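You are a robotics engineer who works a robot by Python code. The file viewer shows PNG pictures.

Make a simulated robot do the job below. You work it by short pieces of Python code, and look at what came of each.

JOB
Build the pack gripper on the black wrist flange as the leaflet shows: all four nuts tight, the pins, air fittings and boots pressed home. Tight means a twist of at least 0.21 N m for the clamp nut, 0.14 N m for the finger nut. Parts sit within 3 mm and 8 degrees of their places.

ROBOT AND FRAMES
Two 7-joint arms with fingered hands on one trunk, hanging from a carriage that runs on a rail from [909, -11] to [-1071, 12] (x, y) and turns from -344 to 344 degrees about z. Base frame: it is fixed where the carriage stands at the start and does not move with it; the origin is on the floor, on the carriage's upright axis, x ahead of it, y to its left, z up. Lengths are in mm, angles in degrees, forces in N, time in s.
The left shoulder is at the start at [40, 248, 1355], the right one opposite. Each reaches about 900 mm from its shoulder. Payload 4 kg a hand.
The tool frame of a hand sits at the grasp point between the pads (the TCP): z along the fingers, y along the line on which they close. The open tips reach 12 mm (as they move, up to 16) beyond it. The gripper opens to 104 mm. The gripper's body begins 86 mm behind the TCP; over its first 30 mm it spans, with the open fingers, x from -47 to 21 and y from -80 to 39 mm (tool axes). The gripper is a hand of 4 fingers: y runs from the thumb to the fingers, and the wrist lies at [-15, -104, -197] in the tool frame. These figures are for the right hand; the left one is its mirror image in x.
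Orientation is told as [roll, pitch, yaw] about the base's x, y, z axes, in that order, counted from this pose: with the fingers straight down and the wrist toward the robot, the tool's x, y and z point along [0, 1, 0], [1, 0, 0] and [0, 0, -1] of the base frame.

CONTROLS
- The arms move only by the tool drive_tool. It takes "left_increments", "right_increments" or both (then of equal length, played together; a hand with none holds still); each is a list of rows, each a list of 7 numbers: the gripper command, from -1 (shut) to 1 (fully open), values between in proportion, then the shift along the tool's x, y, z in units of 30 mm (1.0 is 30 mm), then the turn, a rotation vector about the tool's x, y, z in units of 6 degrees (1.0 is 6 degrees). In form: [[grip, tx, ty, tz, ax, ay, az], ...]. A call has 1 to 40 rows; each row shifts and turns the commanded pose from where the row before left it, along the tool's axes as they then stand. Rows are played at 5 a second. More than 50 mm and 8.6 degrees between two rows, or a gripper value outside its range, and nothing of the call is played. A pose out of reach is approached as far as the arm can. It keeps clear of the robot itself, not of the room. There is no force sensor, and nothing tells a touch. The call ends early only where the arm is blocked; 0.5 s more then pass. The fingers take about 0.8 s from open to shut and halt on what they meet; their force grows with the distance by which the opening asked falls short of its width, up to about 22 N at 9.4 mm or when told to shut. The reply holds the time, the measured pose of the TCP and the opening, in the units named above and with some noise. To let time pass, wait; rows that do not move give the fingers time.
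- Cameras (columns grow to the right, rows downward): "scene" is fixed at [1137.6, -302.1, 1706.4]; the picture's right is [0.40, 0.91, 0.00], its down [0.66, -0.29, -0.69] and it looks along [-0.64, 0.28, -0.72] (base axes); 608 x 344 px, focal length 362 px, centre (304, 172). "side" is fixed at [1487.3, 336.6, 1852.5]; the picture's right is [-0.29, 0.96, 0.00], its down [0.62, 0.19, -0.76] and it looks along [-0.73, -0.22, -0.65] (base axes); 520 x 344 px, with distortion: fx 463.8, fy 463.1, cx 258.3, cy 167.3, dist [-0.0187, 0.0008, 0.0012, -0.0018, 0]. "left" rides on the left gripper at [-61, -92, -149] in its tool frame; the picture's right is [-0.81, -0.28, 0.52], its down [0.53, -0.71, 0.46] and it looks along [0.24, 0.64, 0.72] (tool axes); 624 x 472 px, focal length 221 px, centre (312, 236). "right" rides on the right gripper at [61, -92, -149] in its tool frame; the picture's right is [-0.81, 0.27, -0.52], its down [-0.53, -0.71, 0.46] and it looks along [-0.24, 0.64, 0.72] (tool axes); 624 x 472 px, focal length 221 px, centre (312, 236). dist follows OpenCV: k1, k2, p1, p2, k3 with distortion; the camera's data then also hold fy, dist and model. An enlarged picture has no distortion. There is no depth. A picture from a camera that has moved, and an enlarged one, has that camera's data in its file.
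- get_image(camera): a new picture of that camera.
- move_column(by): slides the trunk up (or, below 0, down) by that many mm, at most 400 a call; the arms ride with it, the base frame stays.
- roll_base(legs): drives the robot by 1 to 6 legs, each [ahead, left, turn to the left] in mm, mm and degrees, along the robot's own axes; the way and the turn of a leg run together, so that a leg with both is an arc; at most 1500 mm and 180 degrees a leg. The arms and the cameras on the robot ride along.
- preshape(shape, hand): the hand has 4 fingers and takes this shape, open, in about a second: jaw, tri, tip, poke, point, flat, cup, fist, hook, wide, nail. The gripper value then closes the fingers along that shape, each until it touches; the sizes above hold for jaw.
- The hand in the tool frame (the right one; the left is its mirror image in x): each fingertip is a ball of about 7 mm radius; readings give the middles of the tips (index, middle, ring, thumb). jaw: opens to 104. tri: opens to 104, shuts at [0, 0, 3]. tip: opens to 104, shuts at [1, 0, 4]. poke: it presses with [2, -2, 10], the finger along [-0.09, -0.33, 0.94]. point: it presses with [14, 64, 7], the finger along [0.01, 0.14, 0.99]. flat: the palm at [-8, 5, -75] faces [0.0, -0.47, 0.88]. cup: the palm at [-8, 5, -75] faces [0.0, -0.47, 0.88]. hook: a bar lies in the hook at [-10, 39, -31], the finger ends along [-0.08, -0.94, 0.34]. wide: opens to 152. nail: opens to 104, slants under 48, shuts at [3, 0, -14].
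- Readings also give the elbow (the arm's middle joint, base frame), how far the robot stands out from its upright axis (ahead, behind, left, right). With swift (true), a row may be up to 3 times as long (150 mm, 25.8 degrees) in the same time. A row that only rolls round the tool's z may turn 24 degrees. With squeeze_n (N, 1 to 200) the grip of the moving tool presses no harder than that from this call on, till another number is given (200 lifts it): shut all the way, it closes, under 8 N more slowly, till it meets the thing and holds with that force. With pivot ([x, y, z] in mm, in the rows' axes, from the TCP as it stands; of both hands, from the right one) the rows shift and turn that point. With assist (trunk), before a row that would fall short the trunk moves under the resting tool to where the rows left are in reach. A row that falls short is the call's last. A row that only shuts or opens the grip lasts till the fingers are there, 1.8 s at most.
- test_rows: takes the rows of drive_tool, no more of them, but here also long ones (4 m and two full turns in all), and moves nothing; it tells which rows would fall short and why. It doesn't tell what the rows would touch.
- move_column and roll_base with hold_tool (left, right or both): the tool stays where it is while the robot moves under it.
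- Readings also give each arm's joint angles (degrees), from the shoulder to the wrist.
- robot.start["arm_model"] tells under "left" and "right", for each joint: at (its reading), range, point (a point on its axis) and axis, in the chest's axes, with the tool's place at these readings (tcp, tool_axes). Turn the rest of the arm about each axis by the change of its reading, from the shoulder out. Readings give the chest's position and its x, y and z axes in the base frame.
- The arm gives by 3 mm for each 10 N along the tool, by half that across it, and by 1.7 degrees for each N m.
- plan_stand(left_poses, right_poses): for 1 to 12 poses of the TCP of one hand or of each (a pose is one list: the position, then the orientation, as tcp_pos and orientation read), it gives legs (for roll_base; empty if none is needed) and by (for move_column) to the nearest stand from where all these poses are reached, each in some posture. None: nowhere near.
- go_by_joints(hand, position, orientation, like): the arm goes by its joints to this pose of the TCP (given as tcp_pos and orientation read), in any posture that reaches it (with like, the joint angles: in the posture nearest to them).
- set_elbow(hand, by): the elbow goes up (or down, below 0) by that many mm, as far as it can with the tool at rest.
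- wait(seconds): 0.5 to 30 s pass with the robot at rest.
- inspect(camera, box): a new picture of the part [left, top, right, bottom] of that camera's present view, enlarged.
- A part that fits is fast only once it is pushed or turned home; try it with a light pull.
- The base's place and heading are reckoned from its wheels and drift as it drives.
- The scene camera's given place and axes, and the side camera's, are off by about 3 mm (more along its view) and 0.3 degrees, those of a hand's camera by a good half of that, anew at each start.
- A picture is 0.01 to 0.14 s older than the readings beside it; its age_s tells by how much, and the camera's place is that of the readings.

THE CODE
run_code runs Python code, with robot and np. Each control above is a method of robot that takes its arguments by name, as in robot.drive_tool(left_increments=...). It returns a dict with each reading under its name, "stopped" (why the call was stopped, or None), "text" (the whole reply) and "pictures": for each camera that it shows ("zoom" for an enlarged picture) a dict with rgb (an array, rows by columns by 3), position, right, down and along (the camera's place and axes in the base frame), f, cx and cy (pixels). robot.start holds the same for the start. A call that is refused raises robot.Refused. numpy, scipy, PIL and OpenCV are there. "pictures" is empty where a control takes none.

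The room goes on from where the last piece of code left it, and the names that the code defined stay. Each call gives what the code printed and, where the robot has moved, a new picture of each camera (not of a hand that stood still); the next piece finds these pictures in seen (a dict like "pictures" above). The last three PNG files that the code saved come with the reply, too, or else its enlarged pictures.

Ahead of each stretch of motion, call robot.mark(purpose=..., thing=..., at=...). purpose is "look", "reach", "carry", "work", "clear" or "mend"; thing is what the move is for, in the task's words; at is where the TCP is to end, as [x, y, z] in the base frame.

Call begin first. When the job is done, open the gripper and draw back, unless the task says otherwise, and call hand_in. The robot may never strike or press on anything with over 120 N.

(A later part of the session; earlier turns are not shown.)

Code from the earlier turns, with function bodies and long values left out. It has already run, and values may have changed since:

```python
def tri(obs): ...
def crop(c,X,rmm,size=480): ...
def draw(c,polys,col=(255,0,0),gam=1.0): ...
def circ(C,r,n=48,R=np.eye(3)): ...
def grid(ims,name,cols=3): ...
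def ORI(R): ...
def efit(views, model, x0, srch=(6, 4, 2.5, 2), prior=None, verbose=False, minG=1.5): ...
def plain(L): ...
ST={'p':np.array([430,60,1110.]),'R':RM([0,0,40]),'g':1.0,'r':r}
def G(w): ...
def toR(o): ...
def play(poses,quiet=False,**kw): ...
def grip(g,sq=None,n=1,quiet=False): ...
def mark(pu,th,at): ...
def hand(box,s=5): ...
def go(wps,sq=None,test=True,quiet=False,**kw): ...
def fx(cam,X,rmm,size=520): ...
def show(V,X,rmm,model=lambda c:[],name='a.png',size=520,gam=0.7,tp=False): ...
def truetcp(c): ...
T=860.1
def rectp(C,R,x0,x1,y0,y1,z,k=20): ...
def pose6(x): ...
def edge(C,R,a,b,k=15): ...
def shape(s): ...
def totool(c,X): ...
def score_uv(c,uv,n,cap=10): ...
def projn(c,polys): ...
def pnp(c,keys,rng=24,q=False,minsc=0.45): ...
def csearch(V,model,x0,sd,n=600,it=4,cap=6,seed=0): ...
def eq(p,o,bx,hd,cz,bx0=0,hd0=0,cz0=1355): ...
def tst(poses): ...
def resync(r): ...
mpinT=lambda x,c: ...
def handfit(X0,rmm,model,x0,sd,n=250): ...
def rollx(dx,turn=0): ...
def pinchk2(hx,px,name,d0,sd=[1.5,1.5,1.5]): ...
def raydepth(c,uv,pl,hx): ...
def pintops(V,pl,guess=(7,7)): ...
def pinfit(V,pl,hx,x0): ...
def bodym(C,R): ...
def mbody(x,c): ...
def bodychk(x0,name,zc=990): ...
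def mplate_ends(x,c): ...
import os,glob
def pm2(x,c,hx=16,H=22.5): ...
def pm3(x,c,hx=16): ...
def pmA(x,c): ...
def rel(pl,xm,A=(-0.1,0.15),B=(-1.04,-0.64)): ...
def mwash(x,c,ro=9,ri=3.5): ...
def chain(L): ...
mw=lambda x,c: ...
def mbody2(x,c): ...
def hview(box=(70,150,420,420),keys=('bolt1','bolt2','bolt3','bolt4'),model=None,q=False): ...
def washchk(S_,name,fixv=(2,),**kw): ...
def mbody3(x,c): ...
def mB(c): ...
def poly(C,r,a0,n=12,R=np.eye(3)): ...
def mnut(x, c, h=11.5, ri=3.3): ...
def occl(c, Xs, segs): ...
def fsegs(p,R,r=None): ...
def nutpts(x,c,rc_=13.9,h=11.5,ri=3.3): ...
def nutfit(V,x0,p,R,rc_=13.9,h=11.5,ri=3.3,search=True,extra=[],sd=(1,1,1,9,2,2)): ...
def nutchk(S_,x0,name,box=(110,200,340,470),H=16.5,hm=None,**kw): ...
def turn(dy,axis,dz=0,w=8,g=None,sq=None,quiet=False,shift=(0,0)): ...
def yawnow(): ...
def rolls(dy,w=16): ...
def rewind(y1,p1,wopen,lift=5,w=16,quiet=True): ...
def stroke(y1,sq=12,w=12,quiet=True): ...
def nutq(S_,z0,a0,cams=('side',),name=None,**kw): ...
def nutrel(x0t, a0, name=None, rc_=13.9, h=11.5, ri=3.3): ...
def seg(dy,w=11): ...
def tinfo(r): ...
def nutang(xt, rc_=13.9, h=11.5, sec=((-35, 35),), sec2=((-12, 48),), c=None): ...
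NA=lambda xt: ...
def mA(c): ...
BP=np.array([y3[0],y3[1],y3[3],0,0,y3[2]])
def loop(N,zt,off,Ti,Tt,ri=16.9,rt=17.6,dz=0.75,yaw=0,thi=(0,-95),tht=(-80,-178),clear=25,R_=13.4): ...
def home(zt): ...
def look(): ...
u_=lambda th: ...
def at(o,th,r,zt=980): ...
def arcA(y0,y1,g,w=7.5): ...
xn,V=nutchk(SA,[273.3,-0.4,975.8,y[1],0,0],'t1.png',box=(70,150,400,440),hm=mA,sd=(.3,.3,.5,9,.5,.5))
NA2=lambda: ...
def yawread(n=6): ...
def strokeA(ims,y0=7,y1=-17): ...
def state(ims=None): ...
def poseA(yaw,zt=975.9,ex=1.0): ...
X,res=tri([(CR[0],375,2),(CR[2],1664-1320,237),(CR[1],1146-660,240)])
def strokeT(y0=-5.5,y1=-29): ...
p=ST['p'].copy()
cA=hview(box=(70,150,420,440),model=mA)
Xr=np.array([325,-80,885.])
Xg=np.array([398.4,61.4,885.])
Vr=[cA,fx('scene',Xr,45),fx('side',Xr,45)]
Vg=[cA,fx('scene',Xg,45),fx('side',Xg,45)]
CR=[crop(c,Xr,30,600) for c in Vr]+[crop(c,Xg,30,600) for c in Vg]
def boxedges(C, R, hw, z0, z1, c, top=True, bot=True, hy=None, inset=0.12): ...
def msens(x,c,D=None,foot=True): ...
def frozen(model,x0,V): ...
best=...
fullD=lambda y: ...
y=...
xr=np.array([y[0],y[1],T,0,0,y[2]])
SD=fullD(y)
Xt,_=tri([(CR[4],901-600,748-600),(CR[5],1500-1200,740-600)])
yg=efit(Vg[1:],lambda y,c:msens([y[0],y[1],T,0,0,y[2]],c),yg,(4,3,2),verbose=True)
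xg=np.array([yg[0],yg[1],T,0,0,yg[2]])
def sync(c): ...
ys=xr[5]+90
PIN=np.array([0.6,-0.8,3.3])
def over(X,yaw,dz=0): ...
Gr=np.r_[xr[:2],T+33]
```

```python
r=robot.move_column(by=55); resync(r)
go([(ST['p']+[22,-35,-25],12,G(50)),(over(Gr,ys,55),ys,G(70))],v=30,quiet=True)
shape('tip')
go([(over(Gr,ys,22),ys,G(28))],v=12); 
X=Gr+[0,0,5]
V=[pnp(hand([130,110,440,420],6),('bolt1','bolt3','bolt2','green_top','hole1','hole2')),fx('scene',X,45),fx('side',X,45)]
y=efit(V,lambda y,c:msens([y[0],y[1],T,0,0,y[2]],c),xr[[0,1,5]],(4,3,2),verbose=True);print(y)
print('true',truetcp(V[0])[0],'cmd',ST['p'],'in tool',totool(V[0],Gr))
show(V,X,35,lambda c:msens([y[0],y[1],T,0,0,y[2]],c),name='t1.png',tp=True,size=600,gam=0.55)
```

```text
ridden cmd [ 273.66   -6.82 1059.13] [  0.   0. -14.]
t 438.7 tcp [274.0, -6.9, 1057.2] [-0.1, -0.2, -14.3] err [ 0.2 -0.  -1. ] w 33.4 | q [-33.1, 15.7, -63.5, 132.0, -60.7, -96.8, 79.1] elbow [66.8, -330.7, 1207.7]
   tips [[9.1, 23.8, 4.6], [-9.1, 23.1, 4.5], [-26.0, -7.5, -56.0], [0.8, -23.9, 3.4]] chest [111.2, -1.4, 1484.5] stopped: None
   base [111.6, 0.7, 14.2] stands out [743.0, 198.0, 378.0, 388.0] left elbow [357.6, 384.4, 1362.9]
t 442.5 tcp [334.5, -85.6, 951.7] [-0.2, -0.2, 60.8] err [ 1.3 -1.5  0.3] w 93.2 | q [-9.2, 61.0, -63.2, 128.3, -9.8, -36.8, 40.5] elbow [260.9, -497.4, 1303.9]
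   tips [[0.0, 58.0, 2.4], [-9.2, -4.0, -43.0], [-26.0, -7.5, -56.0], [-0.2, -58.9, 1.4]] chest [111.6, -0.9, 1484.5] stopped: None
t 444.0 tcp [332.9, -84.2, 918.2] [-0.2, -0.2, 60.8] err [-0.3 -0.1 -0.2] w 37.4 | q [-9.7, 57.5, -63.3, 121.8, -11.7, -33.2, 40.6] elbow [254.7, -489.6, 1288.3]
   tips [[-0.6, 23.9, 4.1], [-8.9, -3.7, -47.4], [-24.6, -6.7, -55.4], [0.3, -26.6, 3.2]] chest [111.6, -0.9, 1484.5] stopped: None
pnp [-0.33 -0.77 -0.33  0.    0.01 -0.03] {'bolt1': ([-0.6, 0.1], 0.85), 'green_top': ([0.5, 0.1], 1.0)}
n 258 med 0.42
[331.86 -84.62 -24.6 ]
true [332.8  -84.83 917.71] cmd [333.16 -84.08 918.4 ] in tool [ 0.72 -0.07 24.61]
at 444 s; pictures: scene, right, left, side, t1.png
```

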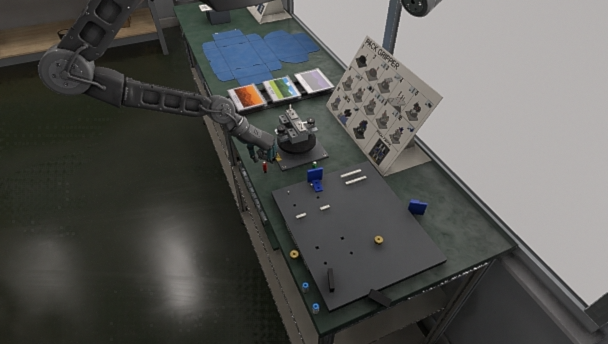

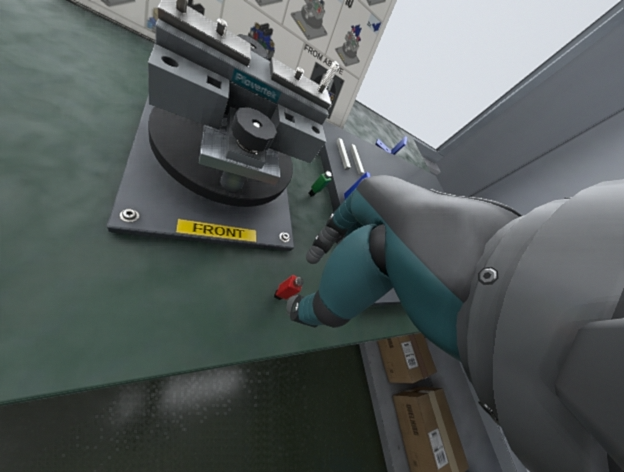

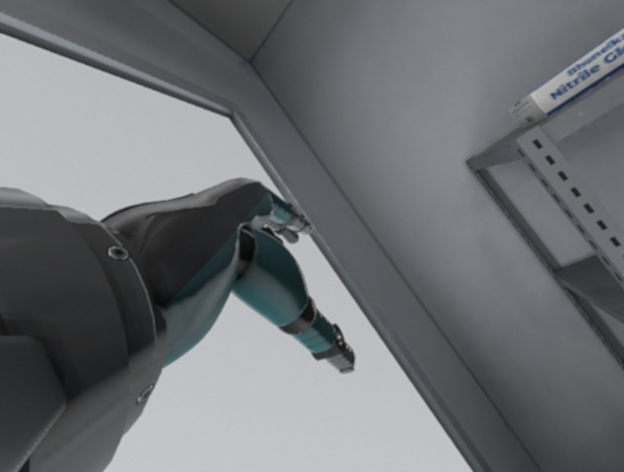

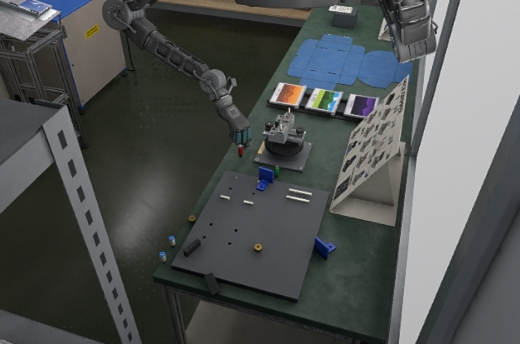

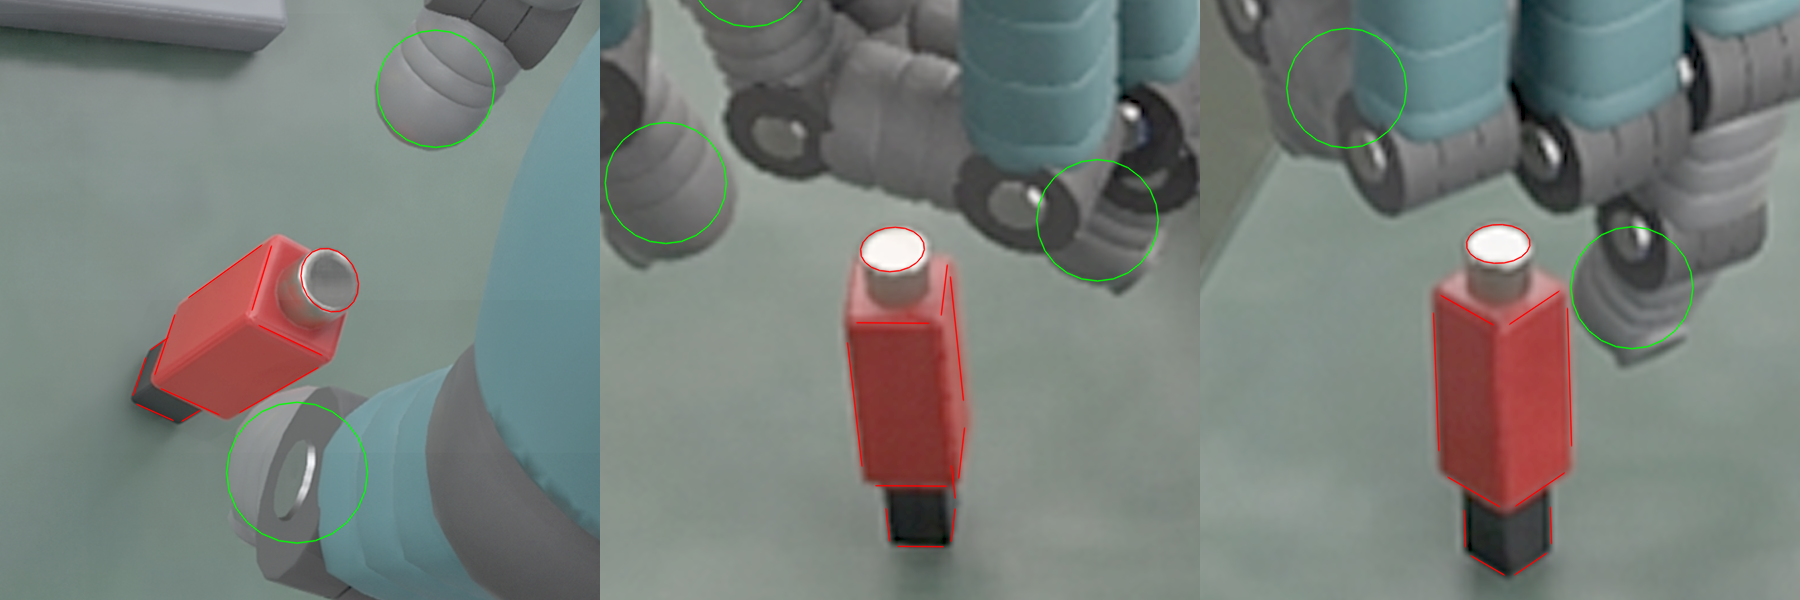

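```python
import inspect as _i
from PIL import Image
for cam,n in (('scene','t1'),('side','t2'),('right','t3')):
    r=robot.get_image(camera=cam)
    c=r['pictures'][cam]
    Image.fromarray(c['rgb']).resize((c['rgb'].shape[1]*2,c['rgb'].shape[0]*2),Image.LANCZOS).save(n+'.png')
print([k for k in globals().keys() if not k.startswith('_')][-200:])
```

```text
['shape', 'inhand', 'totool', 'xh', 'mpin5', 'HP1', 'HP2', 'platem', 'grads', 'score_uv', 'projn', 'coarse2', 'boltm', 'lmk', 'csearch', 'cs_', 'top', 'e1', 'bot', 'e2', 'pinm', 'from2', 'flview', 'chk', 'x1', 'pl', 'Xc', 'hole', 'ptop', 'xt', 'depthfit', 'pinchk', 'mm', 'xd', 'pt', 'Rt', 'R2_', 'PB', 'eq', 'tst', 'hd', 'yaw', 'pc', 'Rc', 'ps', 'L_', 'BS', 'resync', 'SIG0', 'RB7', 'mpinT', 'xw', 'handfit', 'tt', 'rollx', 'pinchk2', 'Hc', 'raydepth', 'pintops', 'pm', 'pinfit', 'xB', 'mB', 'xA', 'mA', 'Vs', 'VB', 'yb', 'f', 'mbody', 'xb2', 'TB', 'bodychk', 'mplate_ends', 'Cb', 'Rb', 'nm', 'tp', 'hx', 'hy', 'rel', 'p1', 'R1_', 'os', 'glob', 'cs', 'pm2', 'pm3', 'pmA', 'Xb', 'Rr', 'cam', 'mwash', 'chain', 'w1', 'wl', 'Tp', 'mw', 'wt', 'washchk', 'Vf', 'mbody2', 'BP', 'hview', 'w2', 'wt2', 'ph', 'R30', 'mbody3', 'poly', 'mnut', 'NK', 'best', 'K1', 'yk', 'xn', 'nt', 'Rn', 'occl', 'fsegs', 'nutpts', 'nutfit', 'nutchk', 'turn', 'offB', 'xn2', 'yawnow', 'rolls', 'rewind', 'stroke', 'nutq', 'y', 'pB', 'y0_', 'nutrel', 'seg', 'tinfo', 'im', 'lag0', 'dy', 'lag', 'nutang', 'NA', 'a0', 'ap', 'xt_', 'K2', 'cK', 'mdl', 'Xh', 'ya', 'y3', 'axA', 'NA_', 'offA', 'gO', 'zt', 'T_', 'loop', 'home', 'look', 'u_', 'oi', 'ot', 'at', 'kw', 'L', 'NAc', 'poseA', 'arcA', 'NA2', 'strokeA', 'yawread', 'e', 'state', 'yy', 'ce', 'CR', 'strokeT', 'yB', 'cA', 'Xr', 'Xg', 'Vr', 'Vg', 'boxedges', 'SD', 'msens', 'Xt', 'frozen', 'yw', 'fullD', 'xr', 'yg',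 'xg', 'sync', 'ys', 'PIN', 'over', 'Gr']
at 444 s; pictures: t1.png, t2.png, t3.png
```

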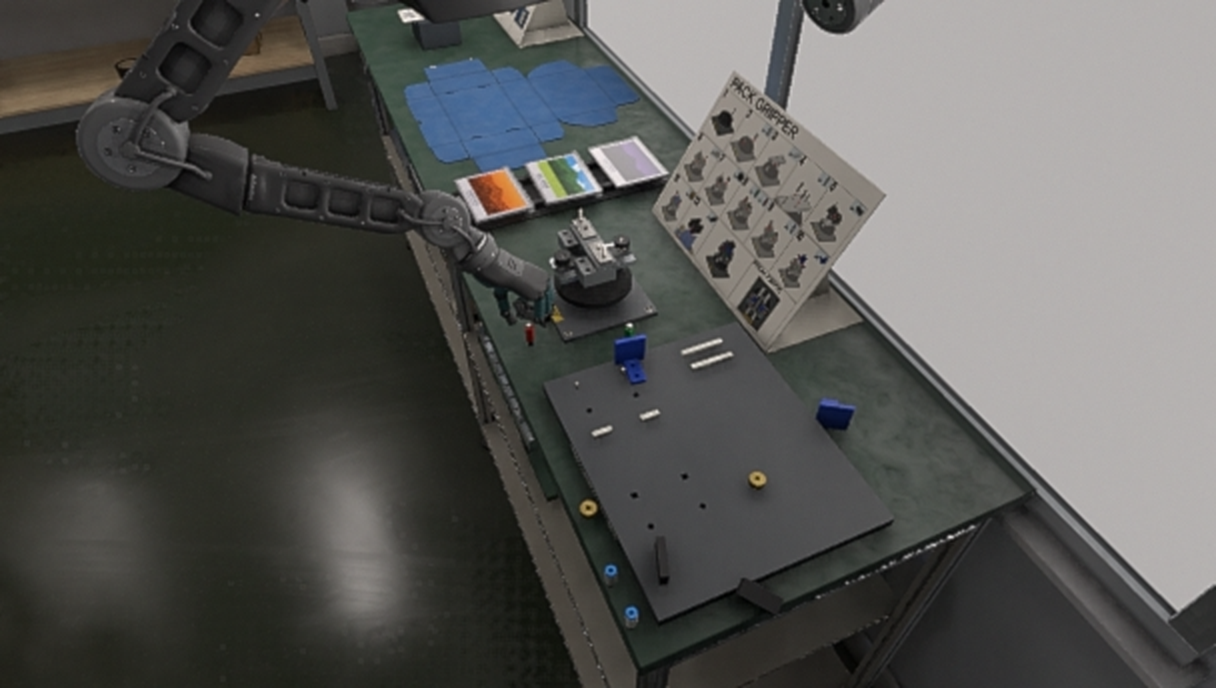

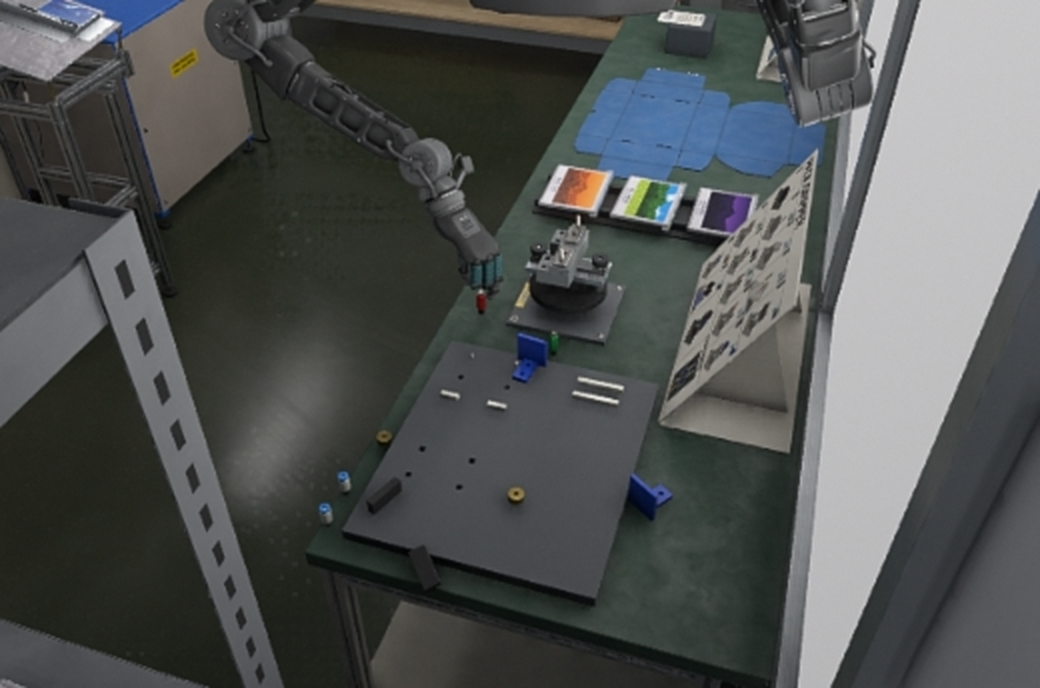

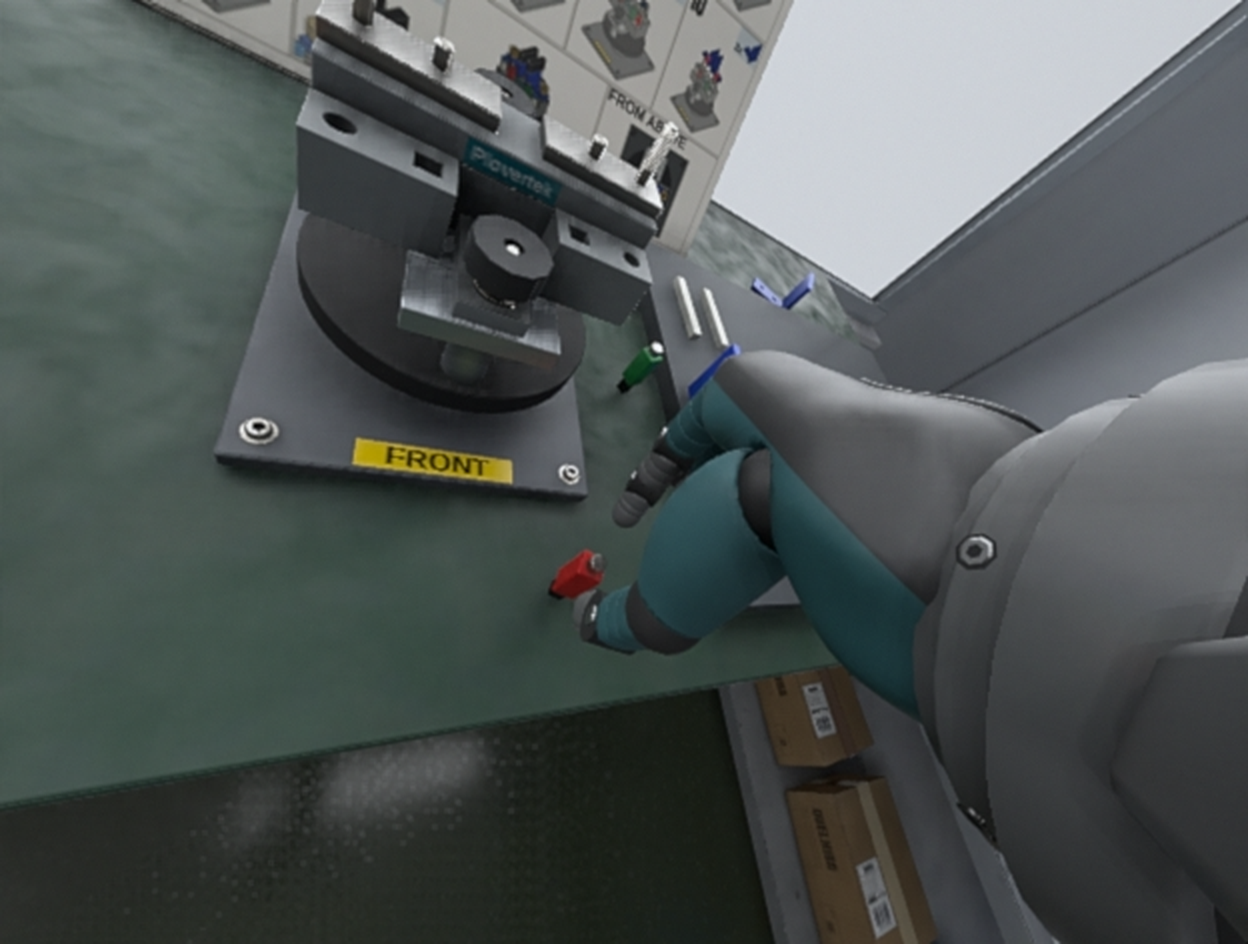

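```python
p1=ST['p']+ST['R']@np.array([0.12,0.73,21.3])
mark('reach','red sensor',p1)
go([(p1,64.5,G(19))],sq=7)
c=hand((230,230,370,350))
print(totool(c,Gr), truetcp(c))
r=ST['r']; print(r['right_fingertips'],r['right_grip_width'],r['right_tcp_pos'],r['right_orientation'])
Image.fromarray(c['rgb']).save('t1.png')
```

```text
t 444.8 tcp [335.6, -83.4, 897.2] [-0.3, -0.2, 64.4] err [ 2.2 -0.   0.1] w 20.5 | q [-6.8, 55.9, -65.8, 117.2, -9.3, -29.6, 36.6] elbow [258.0, -482.7, 1277.8]
   tips [[0.7, 15.9, 3.7], [-8.9, -3.7, -47.4], [-24.6, -6.7, -55.4], [-0.2, -18.1, 2.7]] chest [111.7, -0.9, 1484.6] stopped: None
[ 2.28 -2.6   3.85] (array([335.41, -83.14, 896.97]), array([[-0.9 ,  0.43,  0.01],
       [ 0.43,  0.9 ,  0.  ],
       [-0.  ,  0.  , -1.  ]]))
[[0.7, 15.9, 3.7], [-8.9, -3.7, -47.4], [-24.6, -6.7, -55.4], [-0.2, -18.1, 2.7]] 20.5 [335.6, -83.4, 897.2] [-0.3, -0.2, 64.4]
at 445 s; pictures: scene, right, side, t1.png
```

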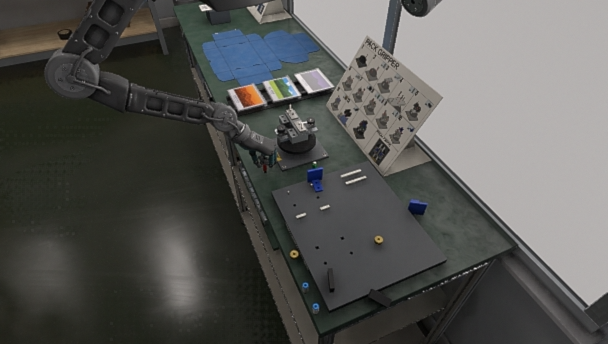

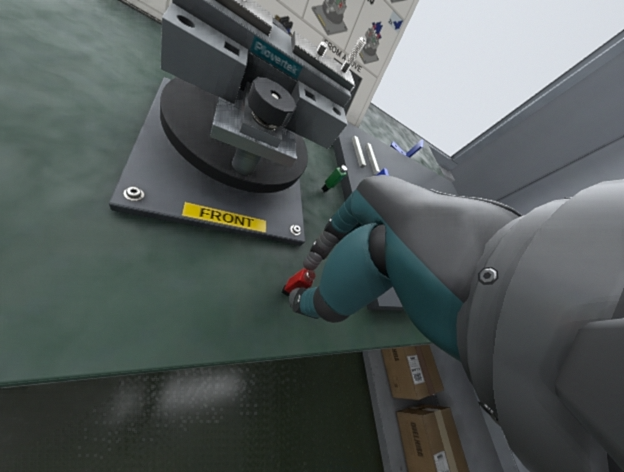

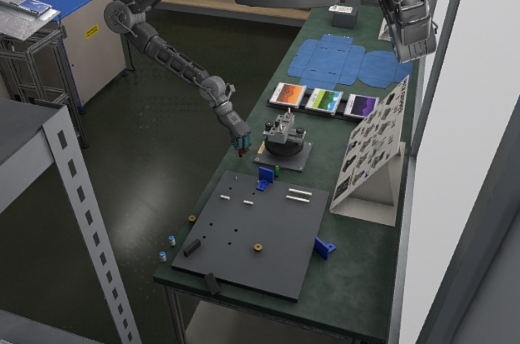

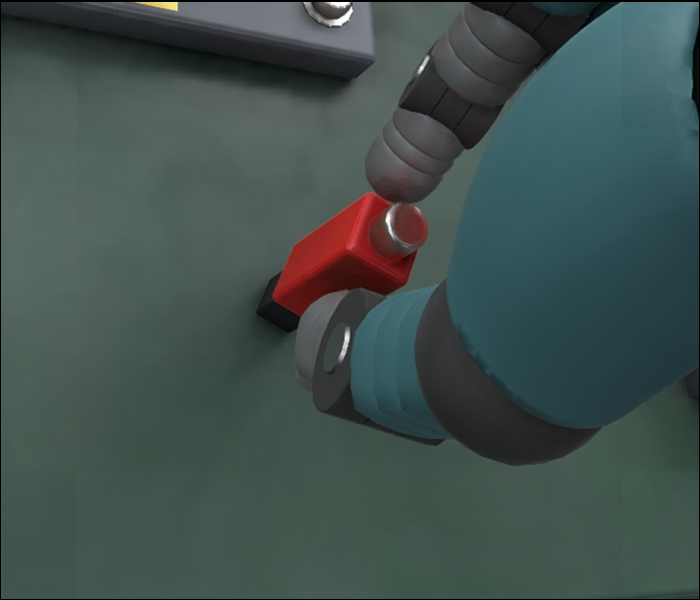

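```python
d=totool(c,Gr)-PIN
p1=ST['p']+ST['R']@d
go([(p1,64.5,G(19))])
c=hand((230,230,370,350))
print(totool(c,Gr), truetcp(c)[0])
try:
    res=efit([c],msens,np.array([332.2,-84.6,T,0,0,-25.]),prior=[2,2,0.3,0.05,0.05,8])
    print(res)
except Exception as e: print(e)
print(xr)
```

```text
t 445.3 tcp [331.2, -83.7, 896.1] [-0.3, -0.1, 64.4] err [ 0.1  0.6 -0.4] w 18.1 | q [-7.4, 55.9, -65.5, 117.2, -9.8, -29.5, 36.9] elbow [258.2, -481.6, 1279.9]
   tips [[0.7, 15.9, 3.7], [-8.9, -3.7, -47.4], [-24.6, -6.7, -55.4], [-0.4, -16.6, 3.3]] chest [111.5, -0.9, 1484.5] stopped: None
[-0.91 -0.4   2.86] [331.6  -83.74 895.96]
[332.29 -83.75 860.17  -0.03  -0.01 -27.72]
[332.25 -84.5  860.1    0.     0.   -28.61]
at 445 s; pictures: scene, right, side, 3099_zoom.png, 3100_zoom.png, 3101_zoom.png
```

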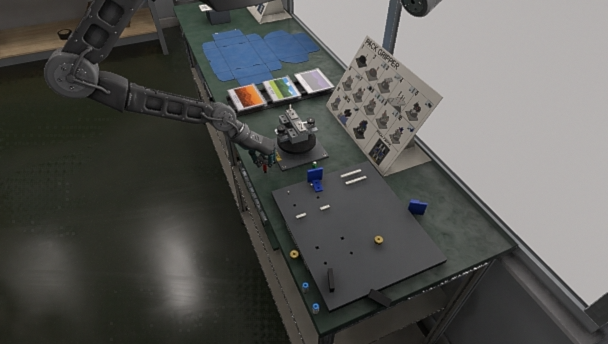

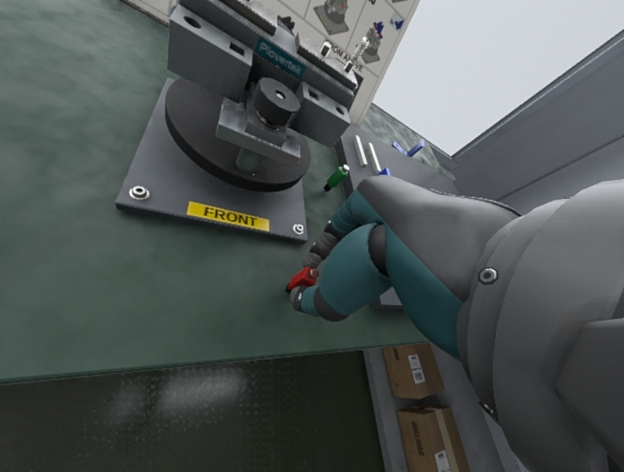

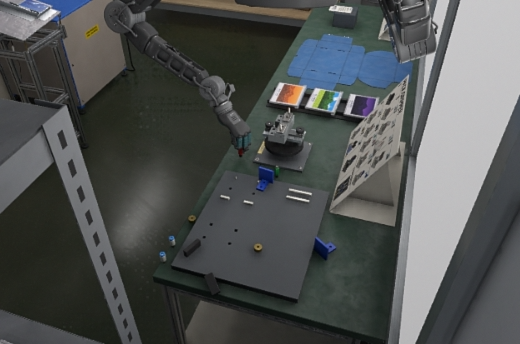

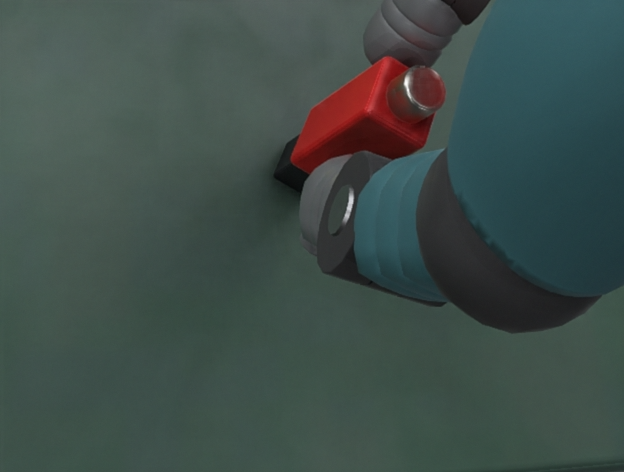

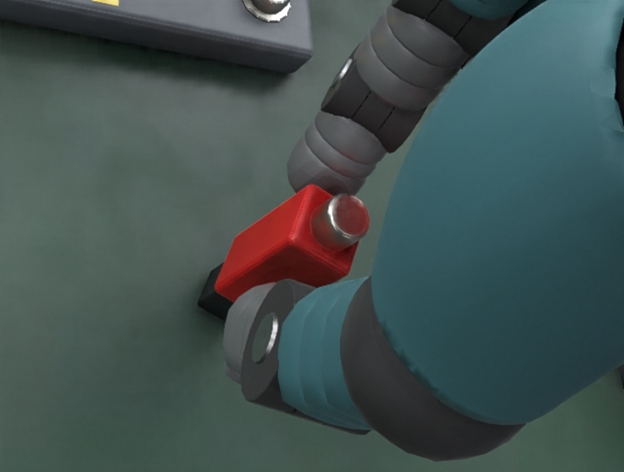

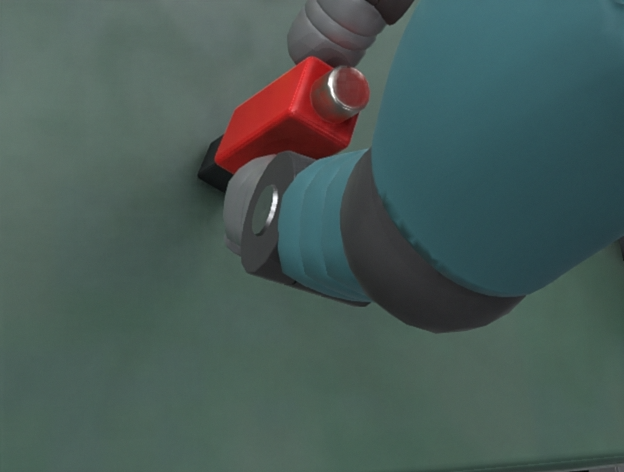

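```python
p1=ST['p']+ST['R']@np.array([-0.6,0.3,0])
go([(p1,64.0,G(19))],quiet=True)
grip(-1,7,n=2)
c=hand((230,230,370,350))
res=efit([c],msens,np.array([332.2,-84.2,T,0,0,-26.]),prior=[2,2,0.5,3,3,8])
print(res, totool(c,res[:3]))
show([c],Gr,35,lambda cc:msens(res,cc),name='t1.png',size=700)
```

```text
t 446.9 tcp [331.4, -83.7, 896.0] [-0.3, -0.2, 63.7] err [-0.4  0.6 -0.5] w 8.6 | q [-7.8, 55.8, -65.2, 117.3, -10.3, -29.7, 37.5] elbow [259.2, -481.9, 1276.1]
   tips [[0.5, 8.6, 4.9], [-9.3, -3.7, -49.5], [-25.4, -7.6, -57.9], [-0.2, -12.6, 2.9]] chest [111.6, -0.9, 1484.5] stopped: None
[328.63 -86.7  866.19   0.73  -0.68 -24.08] [ 1.71 -3.7  30.25]
at 447 s; pictures: scene, right, side
```

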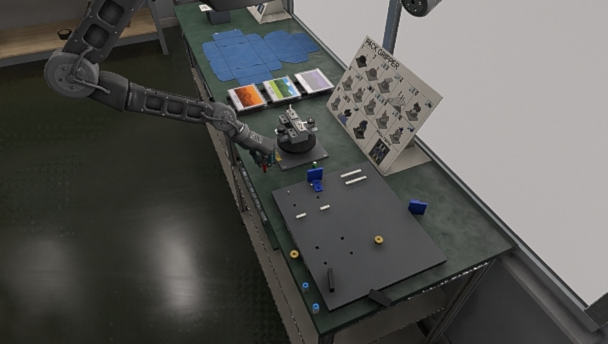

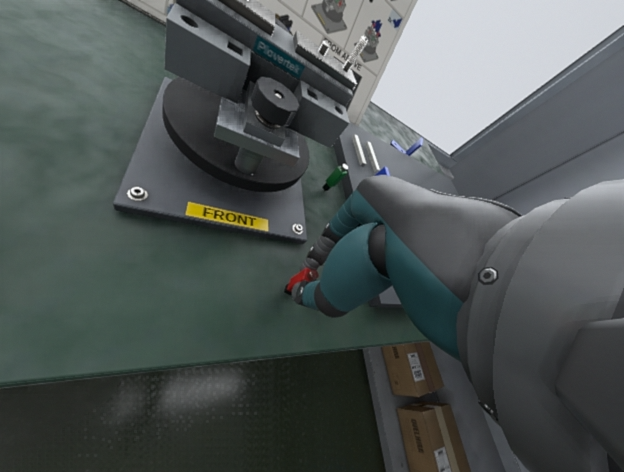

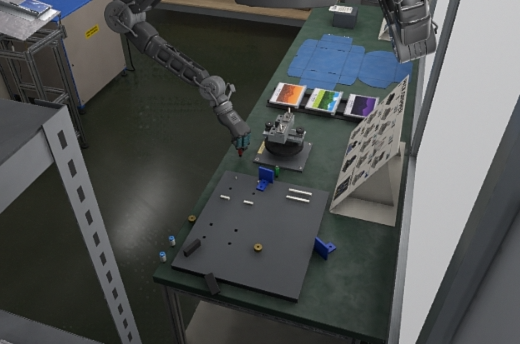

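View t1.png

```text
The path t1.png is not an absolute path, it should start with `/`. Maybe you meant /t1.png?
```

```python
print(os.getcwd())
Vs=[c,fx('scene',Gr,45),fx('side',Gr,45)]
show(Vs,Gr-np.array([0,0,8]),35,lambda cc:msens(res,cc),name='t2.png',size=520)
```

```text
/workdir/runs/start0
at 447 s; pictures: t2.png
```

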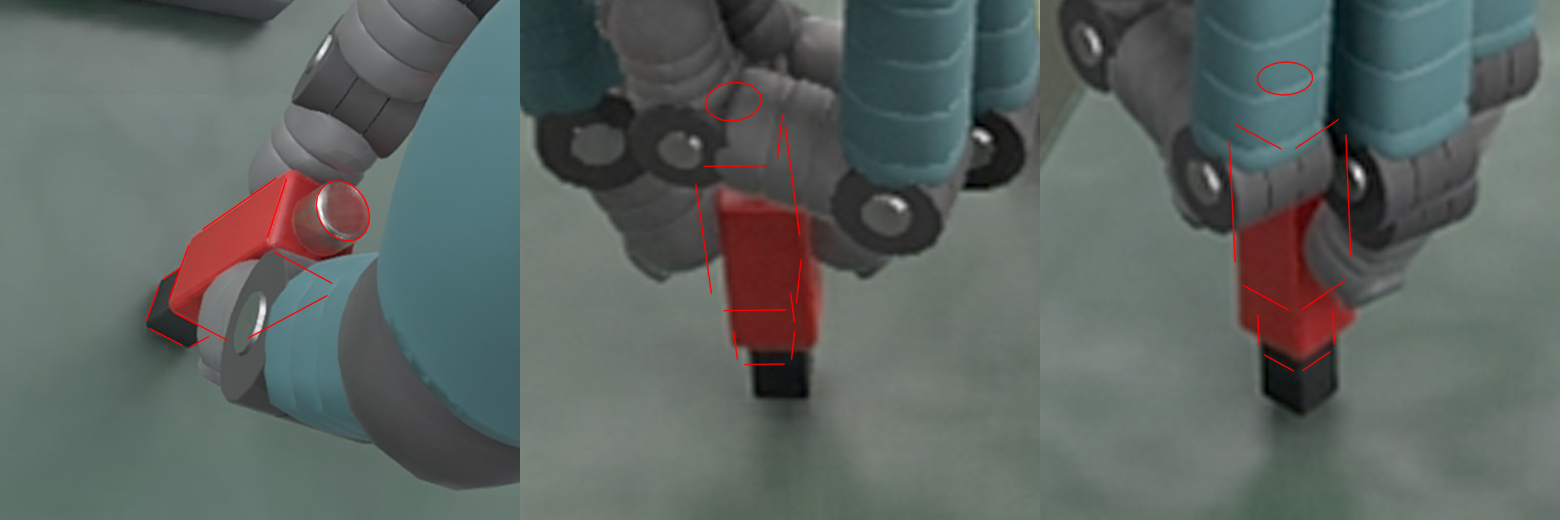

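```python
V3=Vs
res=efit(V3,msens,np.array([331.5,-84.5,T,0,0,-26.]),prior=[2,2,0.5,3,3,8])
print(res, totool(c,res[:3]))
Cb,Rb=pose6(BP)
HL=Cb+Rb@np.array([-27,-28,26.]); HR=Cb+Rb@np.array([27,-28,26.])
print(HL,HR)
ft=totool(c,res[:3])   # foot bottom in the tool frame
Rt=toR(-1.3) if callable(toR) else None
print(Rt)
pt=HL+np.array([0,0,7.])-Rt@ft
print(pt)
p0=ST['p'].copy()
mark('carry','red sensor',pt)
go([(p0+np.array([0,0,40]),64.0,-1),(np.array([300,-50,1020.]),35,-1),(pt+np.array([4,-6,16]),2,-1),(pt,-1.3,-1)])
```

```text
[330.98 -85.49 860.83  -0.6    0.6  -23.8 ] [ 0.16 -1.6  35.62]
[246.22  23.44 975.74] [300.21  22.24 975.74]
[[ 0.02  1.    0.  ]
 [ 1.   -0.02  0.  ]
 [ 0.    0.   -1.  ]]
[ 247.82   23.24 1018.37]
t 449.5 tcp [247.0, 23.5, 1018.0] [0.0, -0.1, -1.5] err [-0.8  0.3 -0.4] w 6.6 | q [-32.5, 16.3, -65.7, 124.9, -59.4, -87.5, 76.6] elbow [70.4, -335.4, 1206.5]
   tips [[0.5, 8.6, 4.9], [-8.2, -1.5, -58.8], [-24.9, -4.1, -65.6], [1.0, -13.2, 3.3]] chest [110.4, -1.0, 1481.6] stopped: None
at 450 s; pictures: scene, right, side
```

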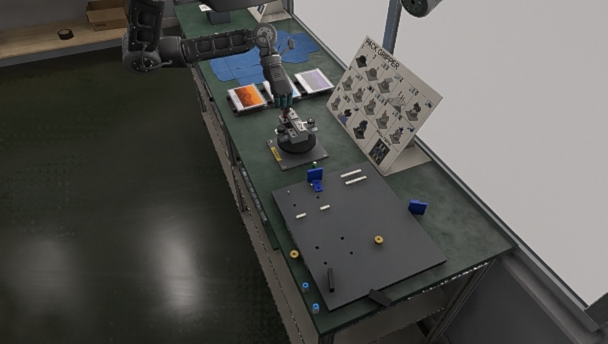

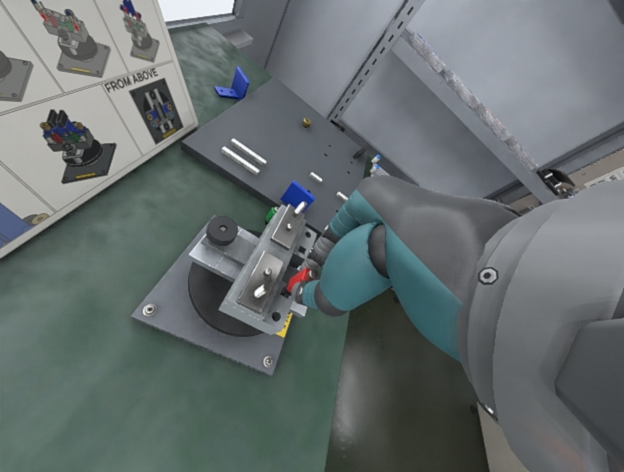

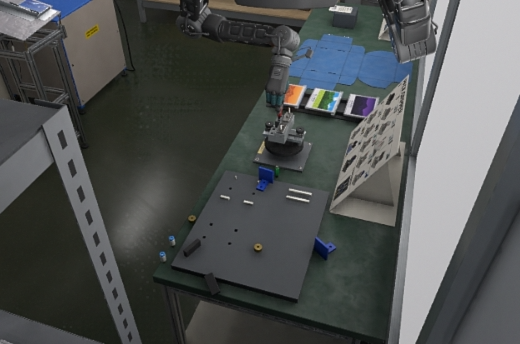

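```python
def sqhole(H,Rb_=None,hw=4.34):
    R_=Rb
    q=[H+R_@np.array([a*hw,b*hw,0]) for a,b in ((-1,-1),(1,-1),(1,1),(-1,1))]
    return [np.linspace(q[i],q[(i+1)%4],10)[1:-1] for i in range(4)]
c=hview((70,150,400,440),model=mA)
Vs=[c,fx('scene',HL+[0,0,15],55),fx('side',HL+[0,0,15],55)]
pt_,Rt_=truetcp(c)
x0=np.r_[pt_+Rt_@ft,0,0,0.5]
print(x0)
print(type(msens(x0,c)), [np.shape(a) for a in msens(x0,c)][:4])
show(Vs,HL+[0,0,15],35,lambda cc:list(msens(x0,cc))+sqhole(HL),name='t3.png',size=600)
```

```text
hview [-0.54  0.23 -0.08  0.03 -0.03 -0.07] ['bolt3', 'bolt4'] 0.18
[245.68  24.35 982.61   0.     0.     0.5 ]
Traceback (most recent call last):
  File "code187", line 10, in <module>
    print(type(msens(x0,c)), [np.shape(a) for a in msens(x0,c)][:4])
                              ~~~~~~~~^^^
ValueError: setting an array element with a sequence. The requested array has an inhomogeneous shape after 1 dimensions. The detected shape was (2,) + inhomogeneous part.
at 450 s; pictures: 3131_zoom.png, 3132_zoom.png, 3133_zoom.png
```

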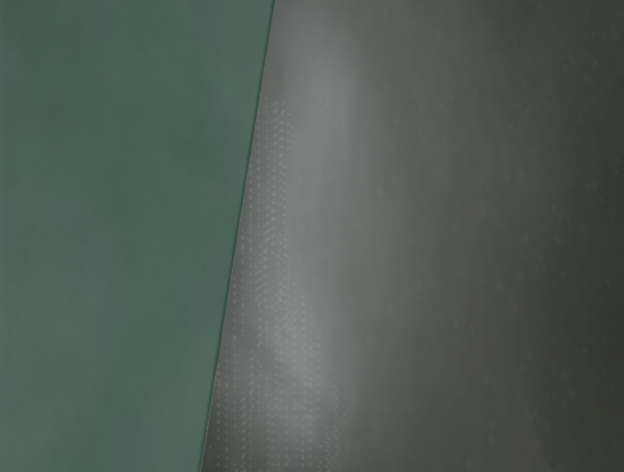

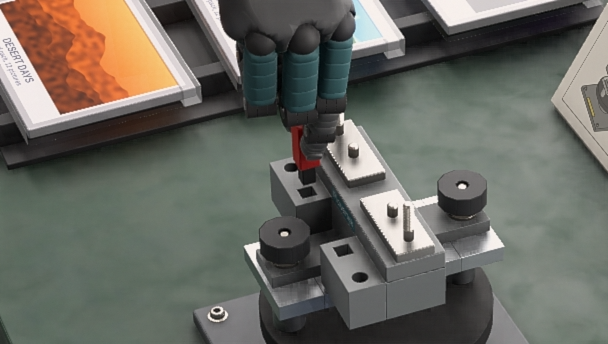

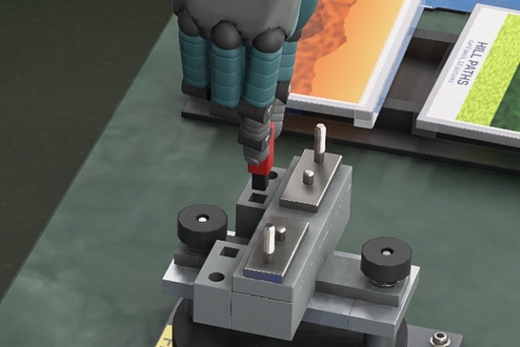

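```python
m=msens(x0,c)
print(type(m),len(m)); 
for a in m[:3]: print(type(a),[ (type(b),np.shape(b)) for b in a])
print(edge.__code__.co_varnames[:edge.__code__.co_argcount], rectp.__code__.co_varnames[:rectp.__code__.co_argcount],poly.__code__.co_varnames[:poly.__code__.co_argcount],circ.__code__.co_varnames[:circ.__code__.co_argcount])
print(m[0])
import dis
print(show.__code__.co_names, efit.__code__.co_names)
```

```text
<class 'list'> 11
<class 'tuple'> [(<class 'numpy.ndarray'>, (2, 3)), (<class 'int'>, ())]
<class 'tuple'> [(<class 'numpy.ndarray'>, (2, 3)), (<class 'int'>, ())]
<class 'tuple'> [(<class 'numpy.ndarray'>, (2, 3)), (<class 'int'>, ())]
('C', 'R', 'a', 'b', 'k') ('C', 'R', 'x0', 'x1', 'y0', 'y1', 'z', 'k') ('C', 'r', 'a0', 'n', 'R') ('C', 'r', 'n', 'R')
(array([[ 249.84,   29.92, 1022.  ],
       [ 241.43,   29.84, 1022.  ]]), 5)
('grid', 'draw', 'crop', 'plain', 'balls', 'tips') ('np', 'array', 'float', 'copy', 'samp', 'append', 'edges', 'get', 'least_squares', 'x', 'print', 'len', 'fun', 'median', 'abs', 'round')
at 450 s; pictures: none, as the robot has not moved
```

```python
def sqhole(H,hw=4.34):
    q=[H+Rb@np.array([a*hw,b*hw,0]) for a,b in ((-1,-1),(1,-1),(1,1),(-1,1))]
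    return [(np.array([q[i]*0.88+q[(i+1)%4]*0.12,q[i]*0.12+q[(i+1)%4]*0.88]),4) for i in range(4)]
Vs=[c,fx('scene',HL+[0,0,12],36),fx('side',HL+[0,0,12],36)]
res=efit(Vs,msens,x0,prior=[2,2,1,3,3,8])
print(res, totool(c,res[:3]))
for v in Vs:
    print(efit([v],lambda x,cc:sqhole(HL+np.array([x[0],x[1],0]),4.34+x[2]),np.zeros(3),prior=[1,1,0.5]))
show(Vs,HL+[0,0,12],28,lambda cc:list(msens(res,cc))+sqhole(HL),name='t3.png',size=600)
```

```text
[245.41  24.32 982.83  -0.2    0.5    0.98] [ 0.13 -1.87 35.4 ]
[ 0.   -0.01  0.05]
[ 0.21 -0.06 -0.1 ]
[-0.03 -0.05  0.01]
at 450 s; pictures: t3.png
```

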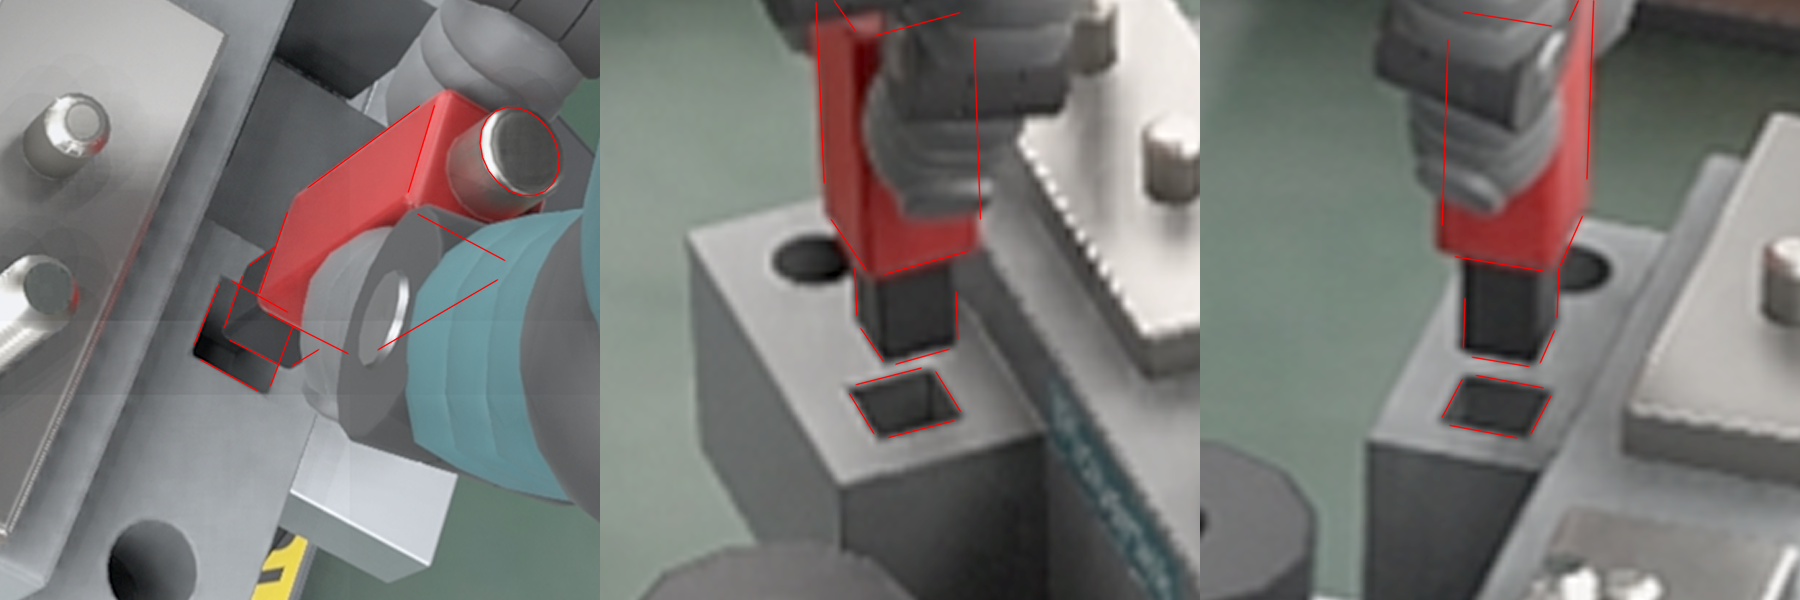

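```python
ft=totool(c,res[:3]); sy=res[5]-ORI(truetcp(c)[1])[2] if callable(ORI) else 0
print(sy)
def senschk(H,x0,name,box=(70,150,400,440),model=None):
    c=hview(box,model=model or mA)
    Vs=[c,fx('scene',H+[0,0,12],36),fx('side',H+[0,0,12],36)]
    pt_,Rt_=truetcp(c)
    x0=np.r_[pt_+Rt_@ft,0,0,x0]
    res=efit(Vs,msens,x0,prior=[2,2,1,3,3,8])
    print('sensor',res,'off',res[:3]-H,'tool',totool(c,res[:3]))
    show(Vs,H+[0,0,12],28,lambda cc:list(msens(res,cc))+sqhole(H),name=name,size=520)
    return c,res
p1=ST['p']+np.r_[HL[:2]-res[:2],HL[2]+1.5-res[2]]
mark('carry','red sensor',p1-[0,0,13.5])
go([(p1,-1.3-2.2,-1)])
c,res=senschk(HL,-1.3,'t1.png')
```

```text
2.546873104087994
t 450.0 tcp [249.2, 22.3, 1012.8] [0.1, -0.1, -3.5] err [ 0.6 -0.1  0. ] w 6.6 | q [-32.7, 15.8, -65.0, 124.0, -59.6, -87.6, 78.3] elbow [68.1, -328.1, 1207.6]
   tips [[0.5, 8.6, 4.9], [-8.2, -1.5, -58.8], [-24.9, -4.1, -65.6], [1.0, -13.2, 3.3]] chest [110.4, -0.9, 1481.5] stopped: None
hview [-0.42 -0.02 -0.63  0.02 -0.03 -0.01] ['bolt3', 'bolt4'] 0.19
sensor [247.08  22.89 977.58   0.13   0.69  -1.61] off [ 0.86 -0.55  1.83] tool [ 0.21 -1.88 35.58]
at 450 s; pictures: scene, right, side, t1.png
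```

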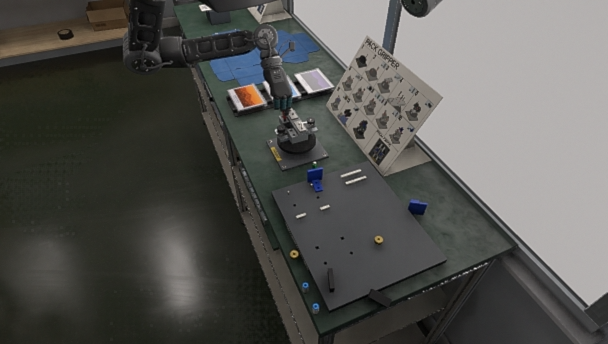

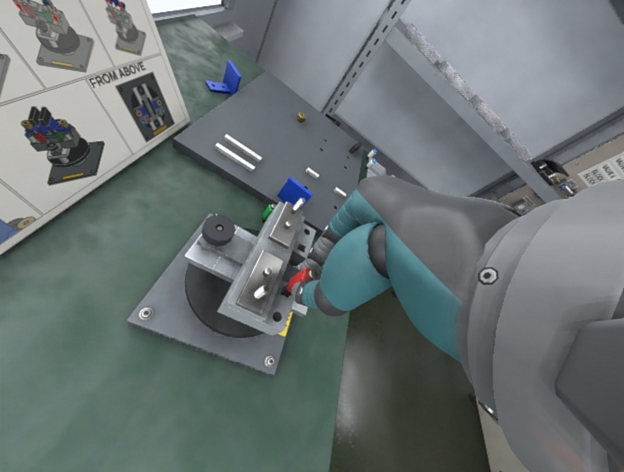

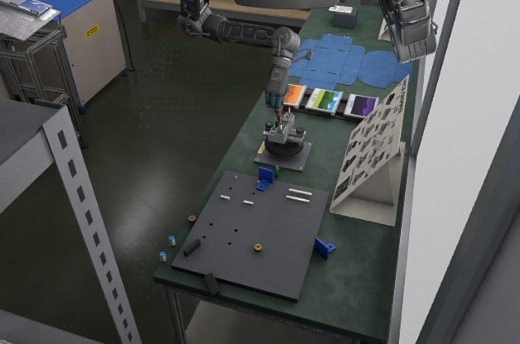

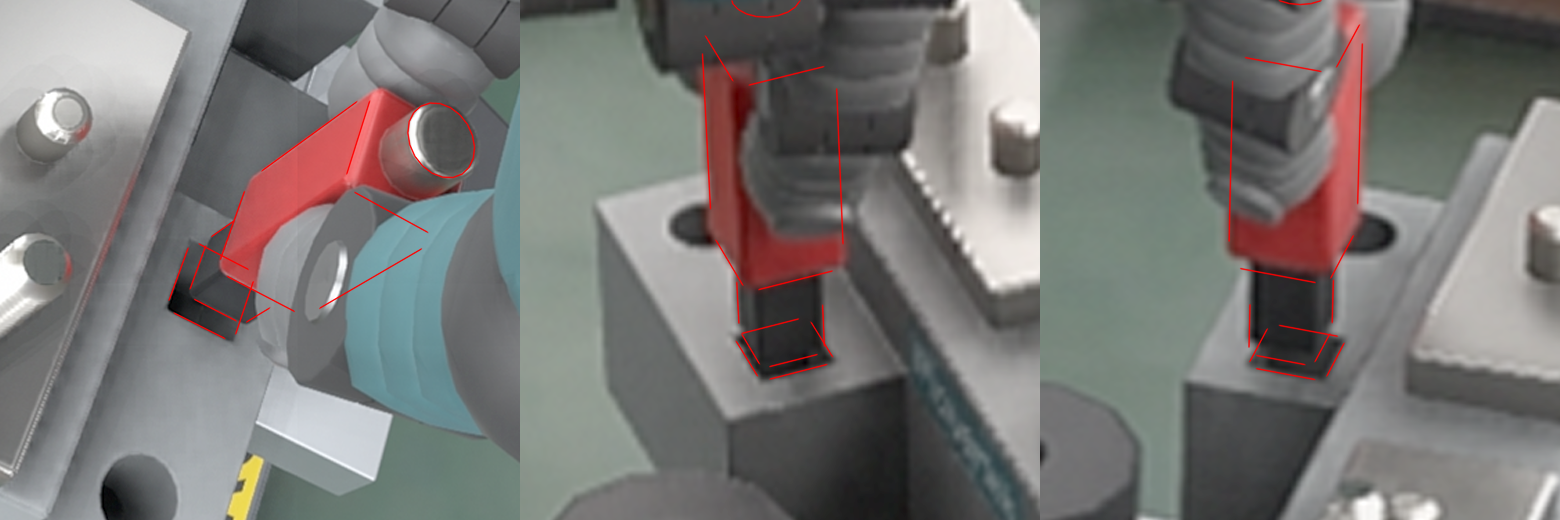

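```python
p0=ST['p'].copy()
go([(p0+[-0.75,0.45,-0.7],-3.3,-1),(p0+[-0.75,0.45,-4.0],-3.3,-1)],v=2.0,blend=0.5)
c,res=senschk(HL,-1.3,'t2.png')
```

```text
t 451.1 tcp [249.9, 22.3, 1009.4] [0.1, -0.1, -3.5] err [ 2.  -0.5  0.6] w 6.5 | q [-32.7, 15.8, -64.9, 123.2, -59.6, -87.2, 78.8] elbow [68.3, -333.7, 1211.6]
   tips [[1.8, 7.5, 4.2], [-8.2, -1.5, -58.8], [-24.9, -4.1, -65.6], [1.0, -11.4, 3.3]] chest [110.4, -1.0, 1481.5] stopped: None
hview [-1.24  0.43 -0.52  0.02 -0.07 -0.02] ['bolt3', 'bolt4'] 0.19
sensor [246.24  23.43 973.78   0.18   0.58  -0.99] off [ 0.02 -0.01 -1.96] tool [ 0.5  -1.82 35.12]
at 451 s; pictures: scene, right, side, t2.png
```

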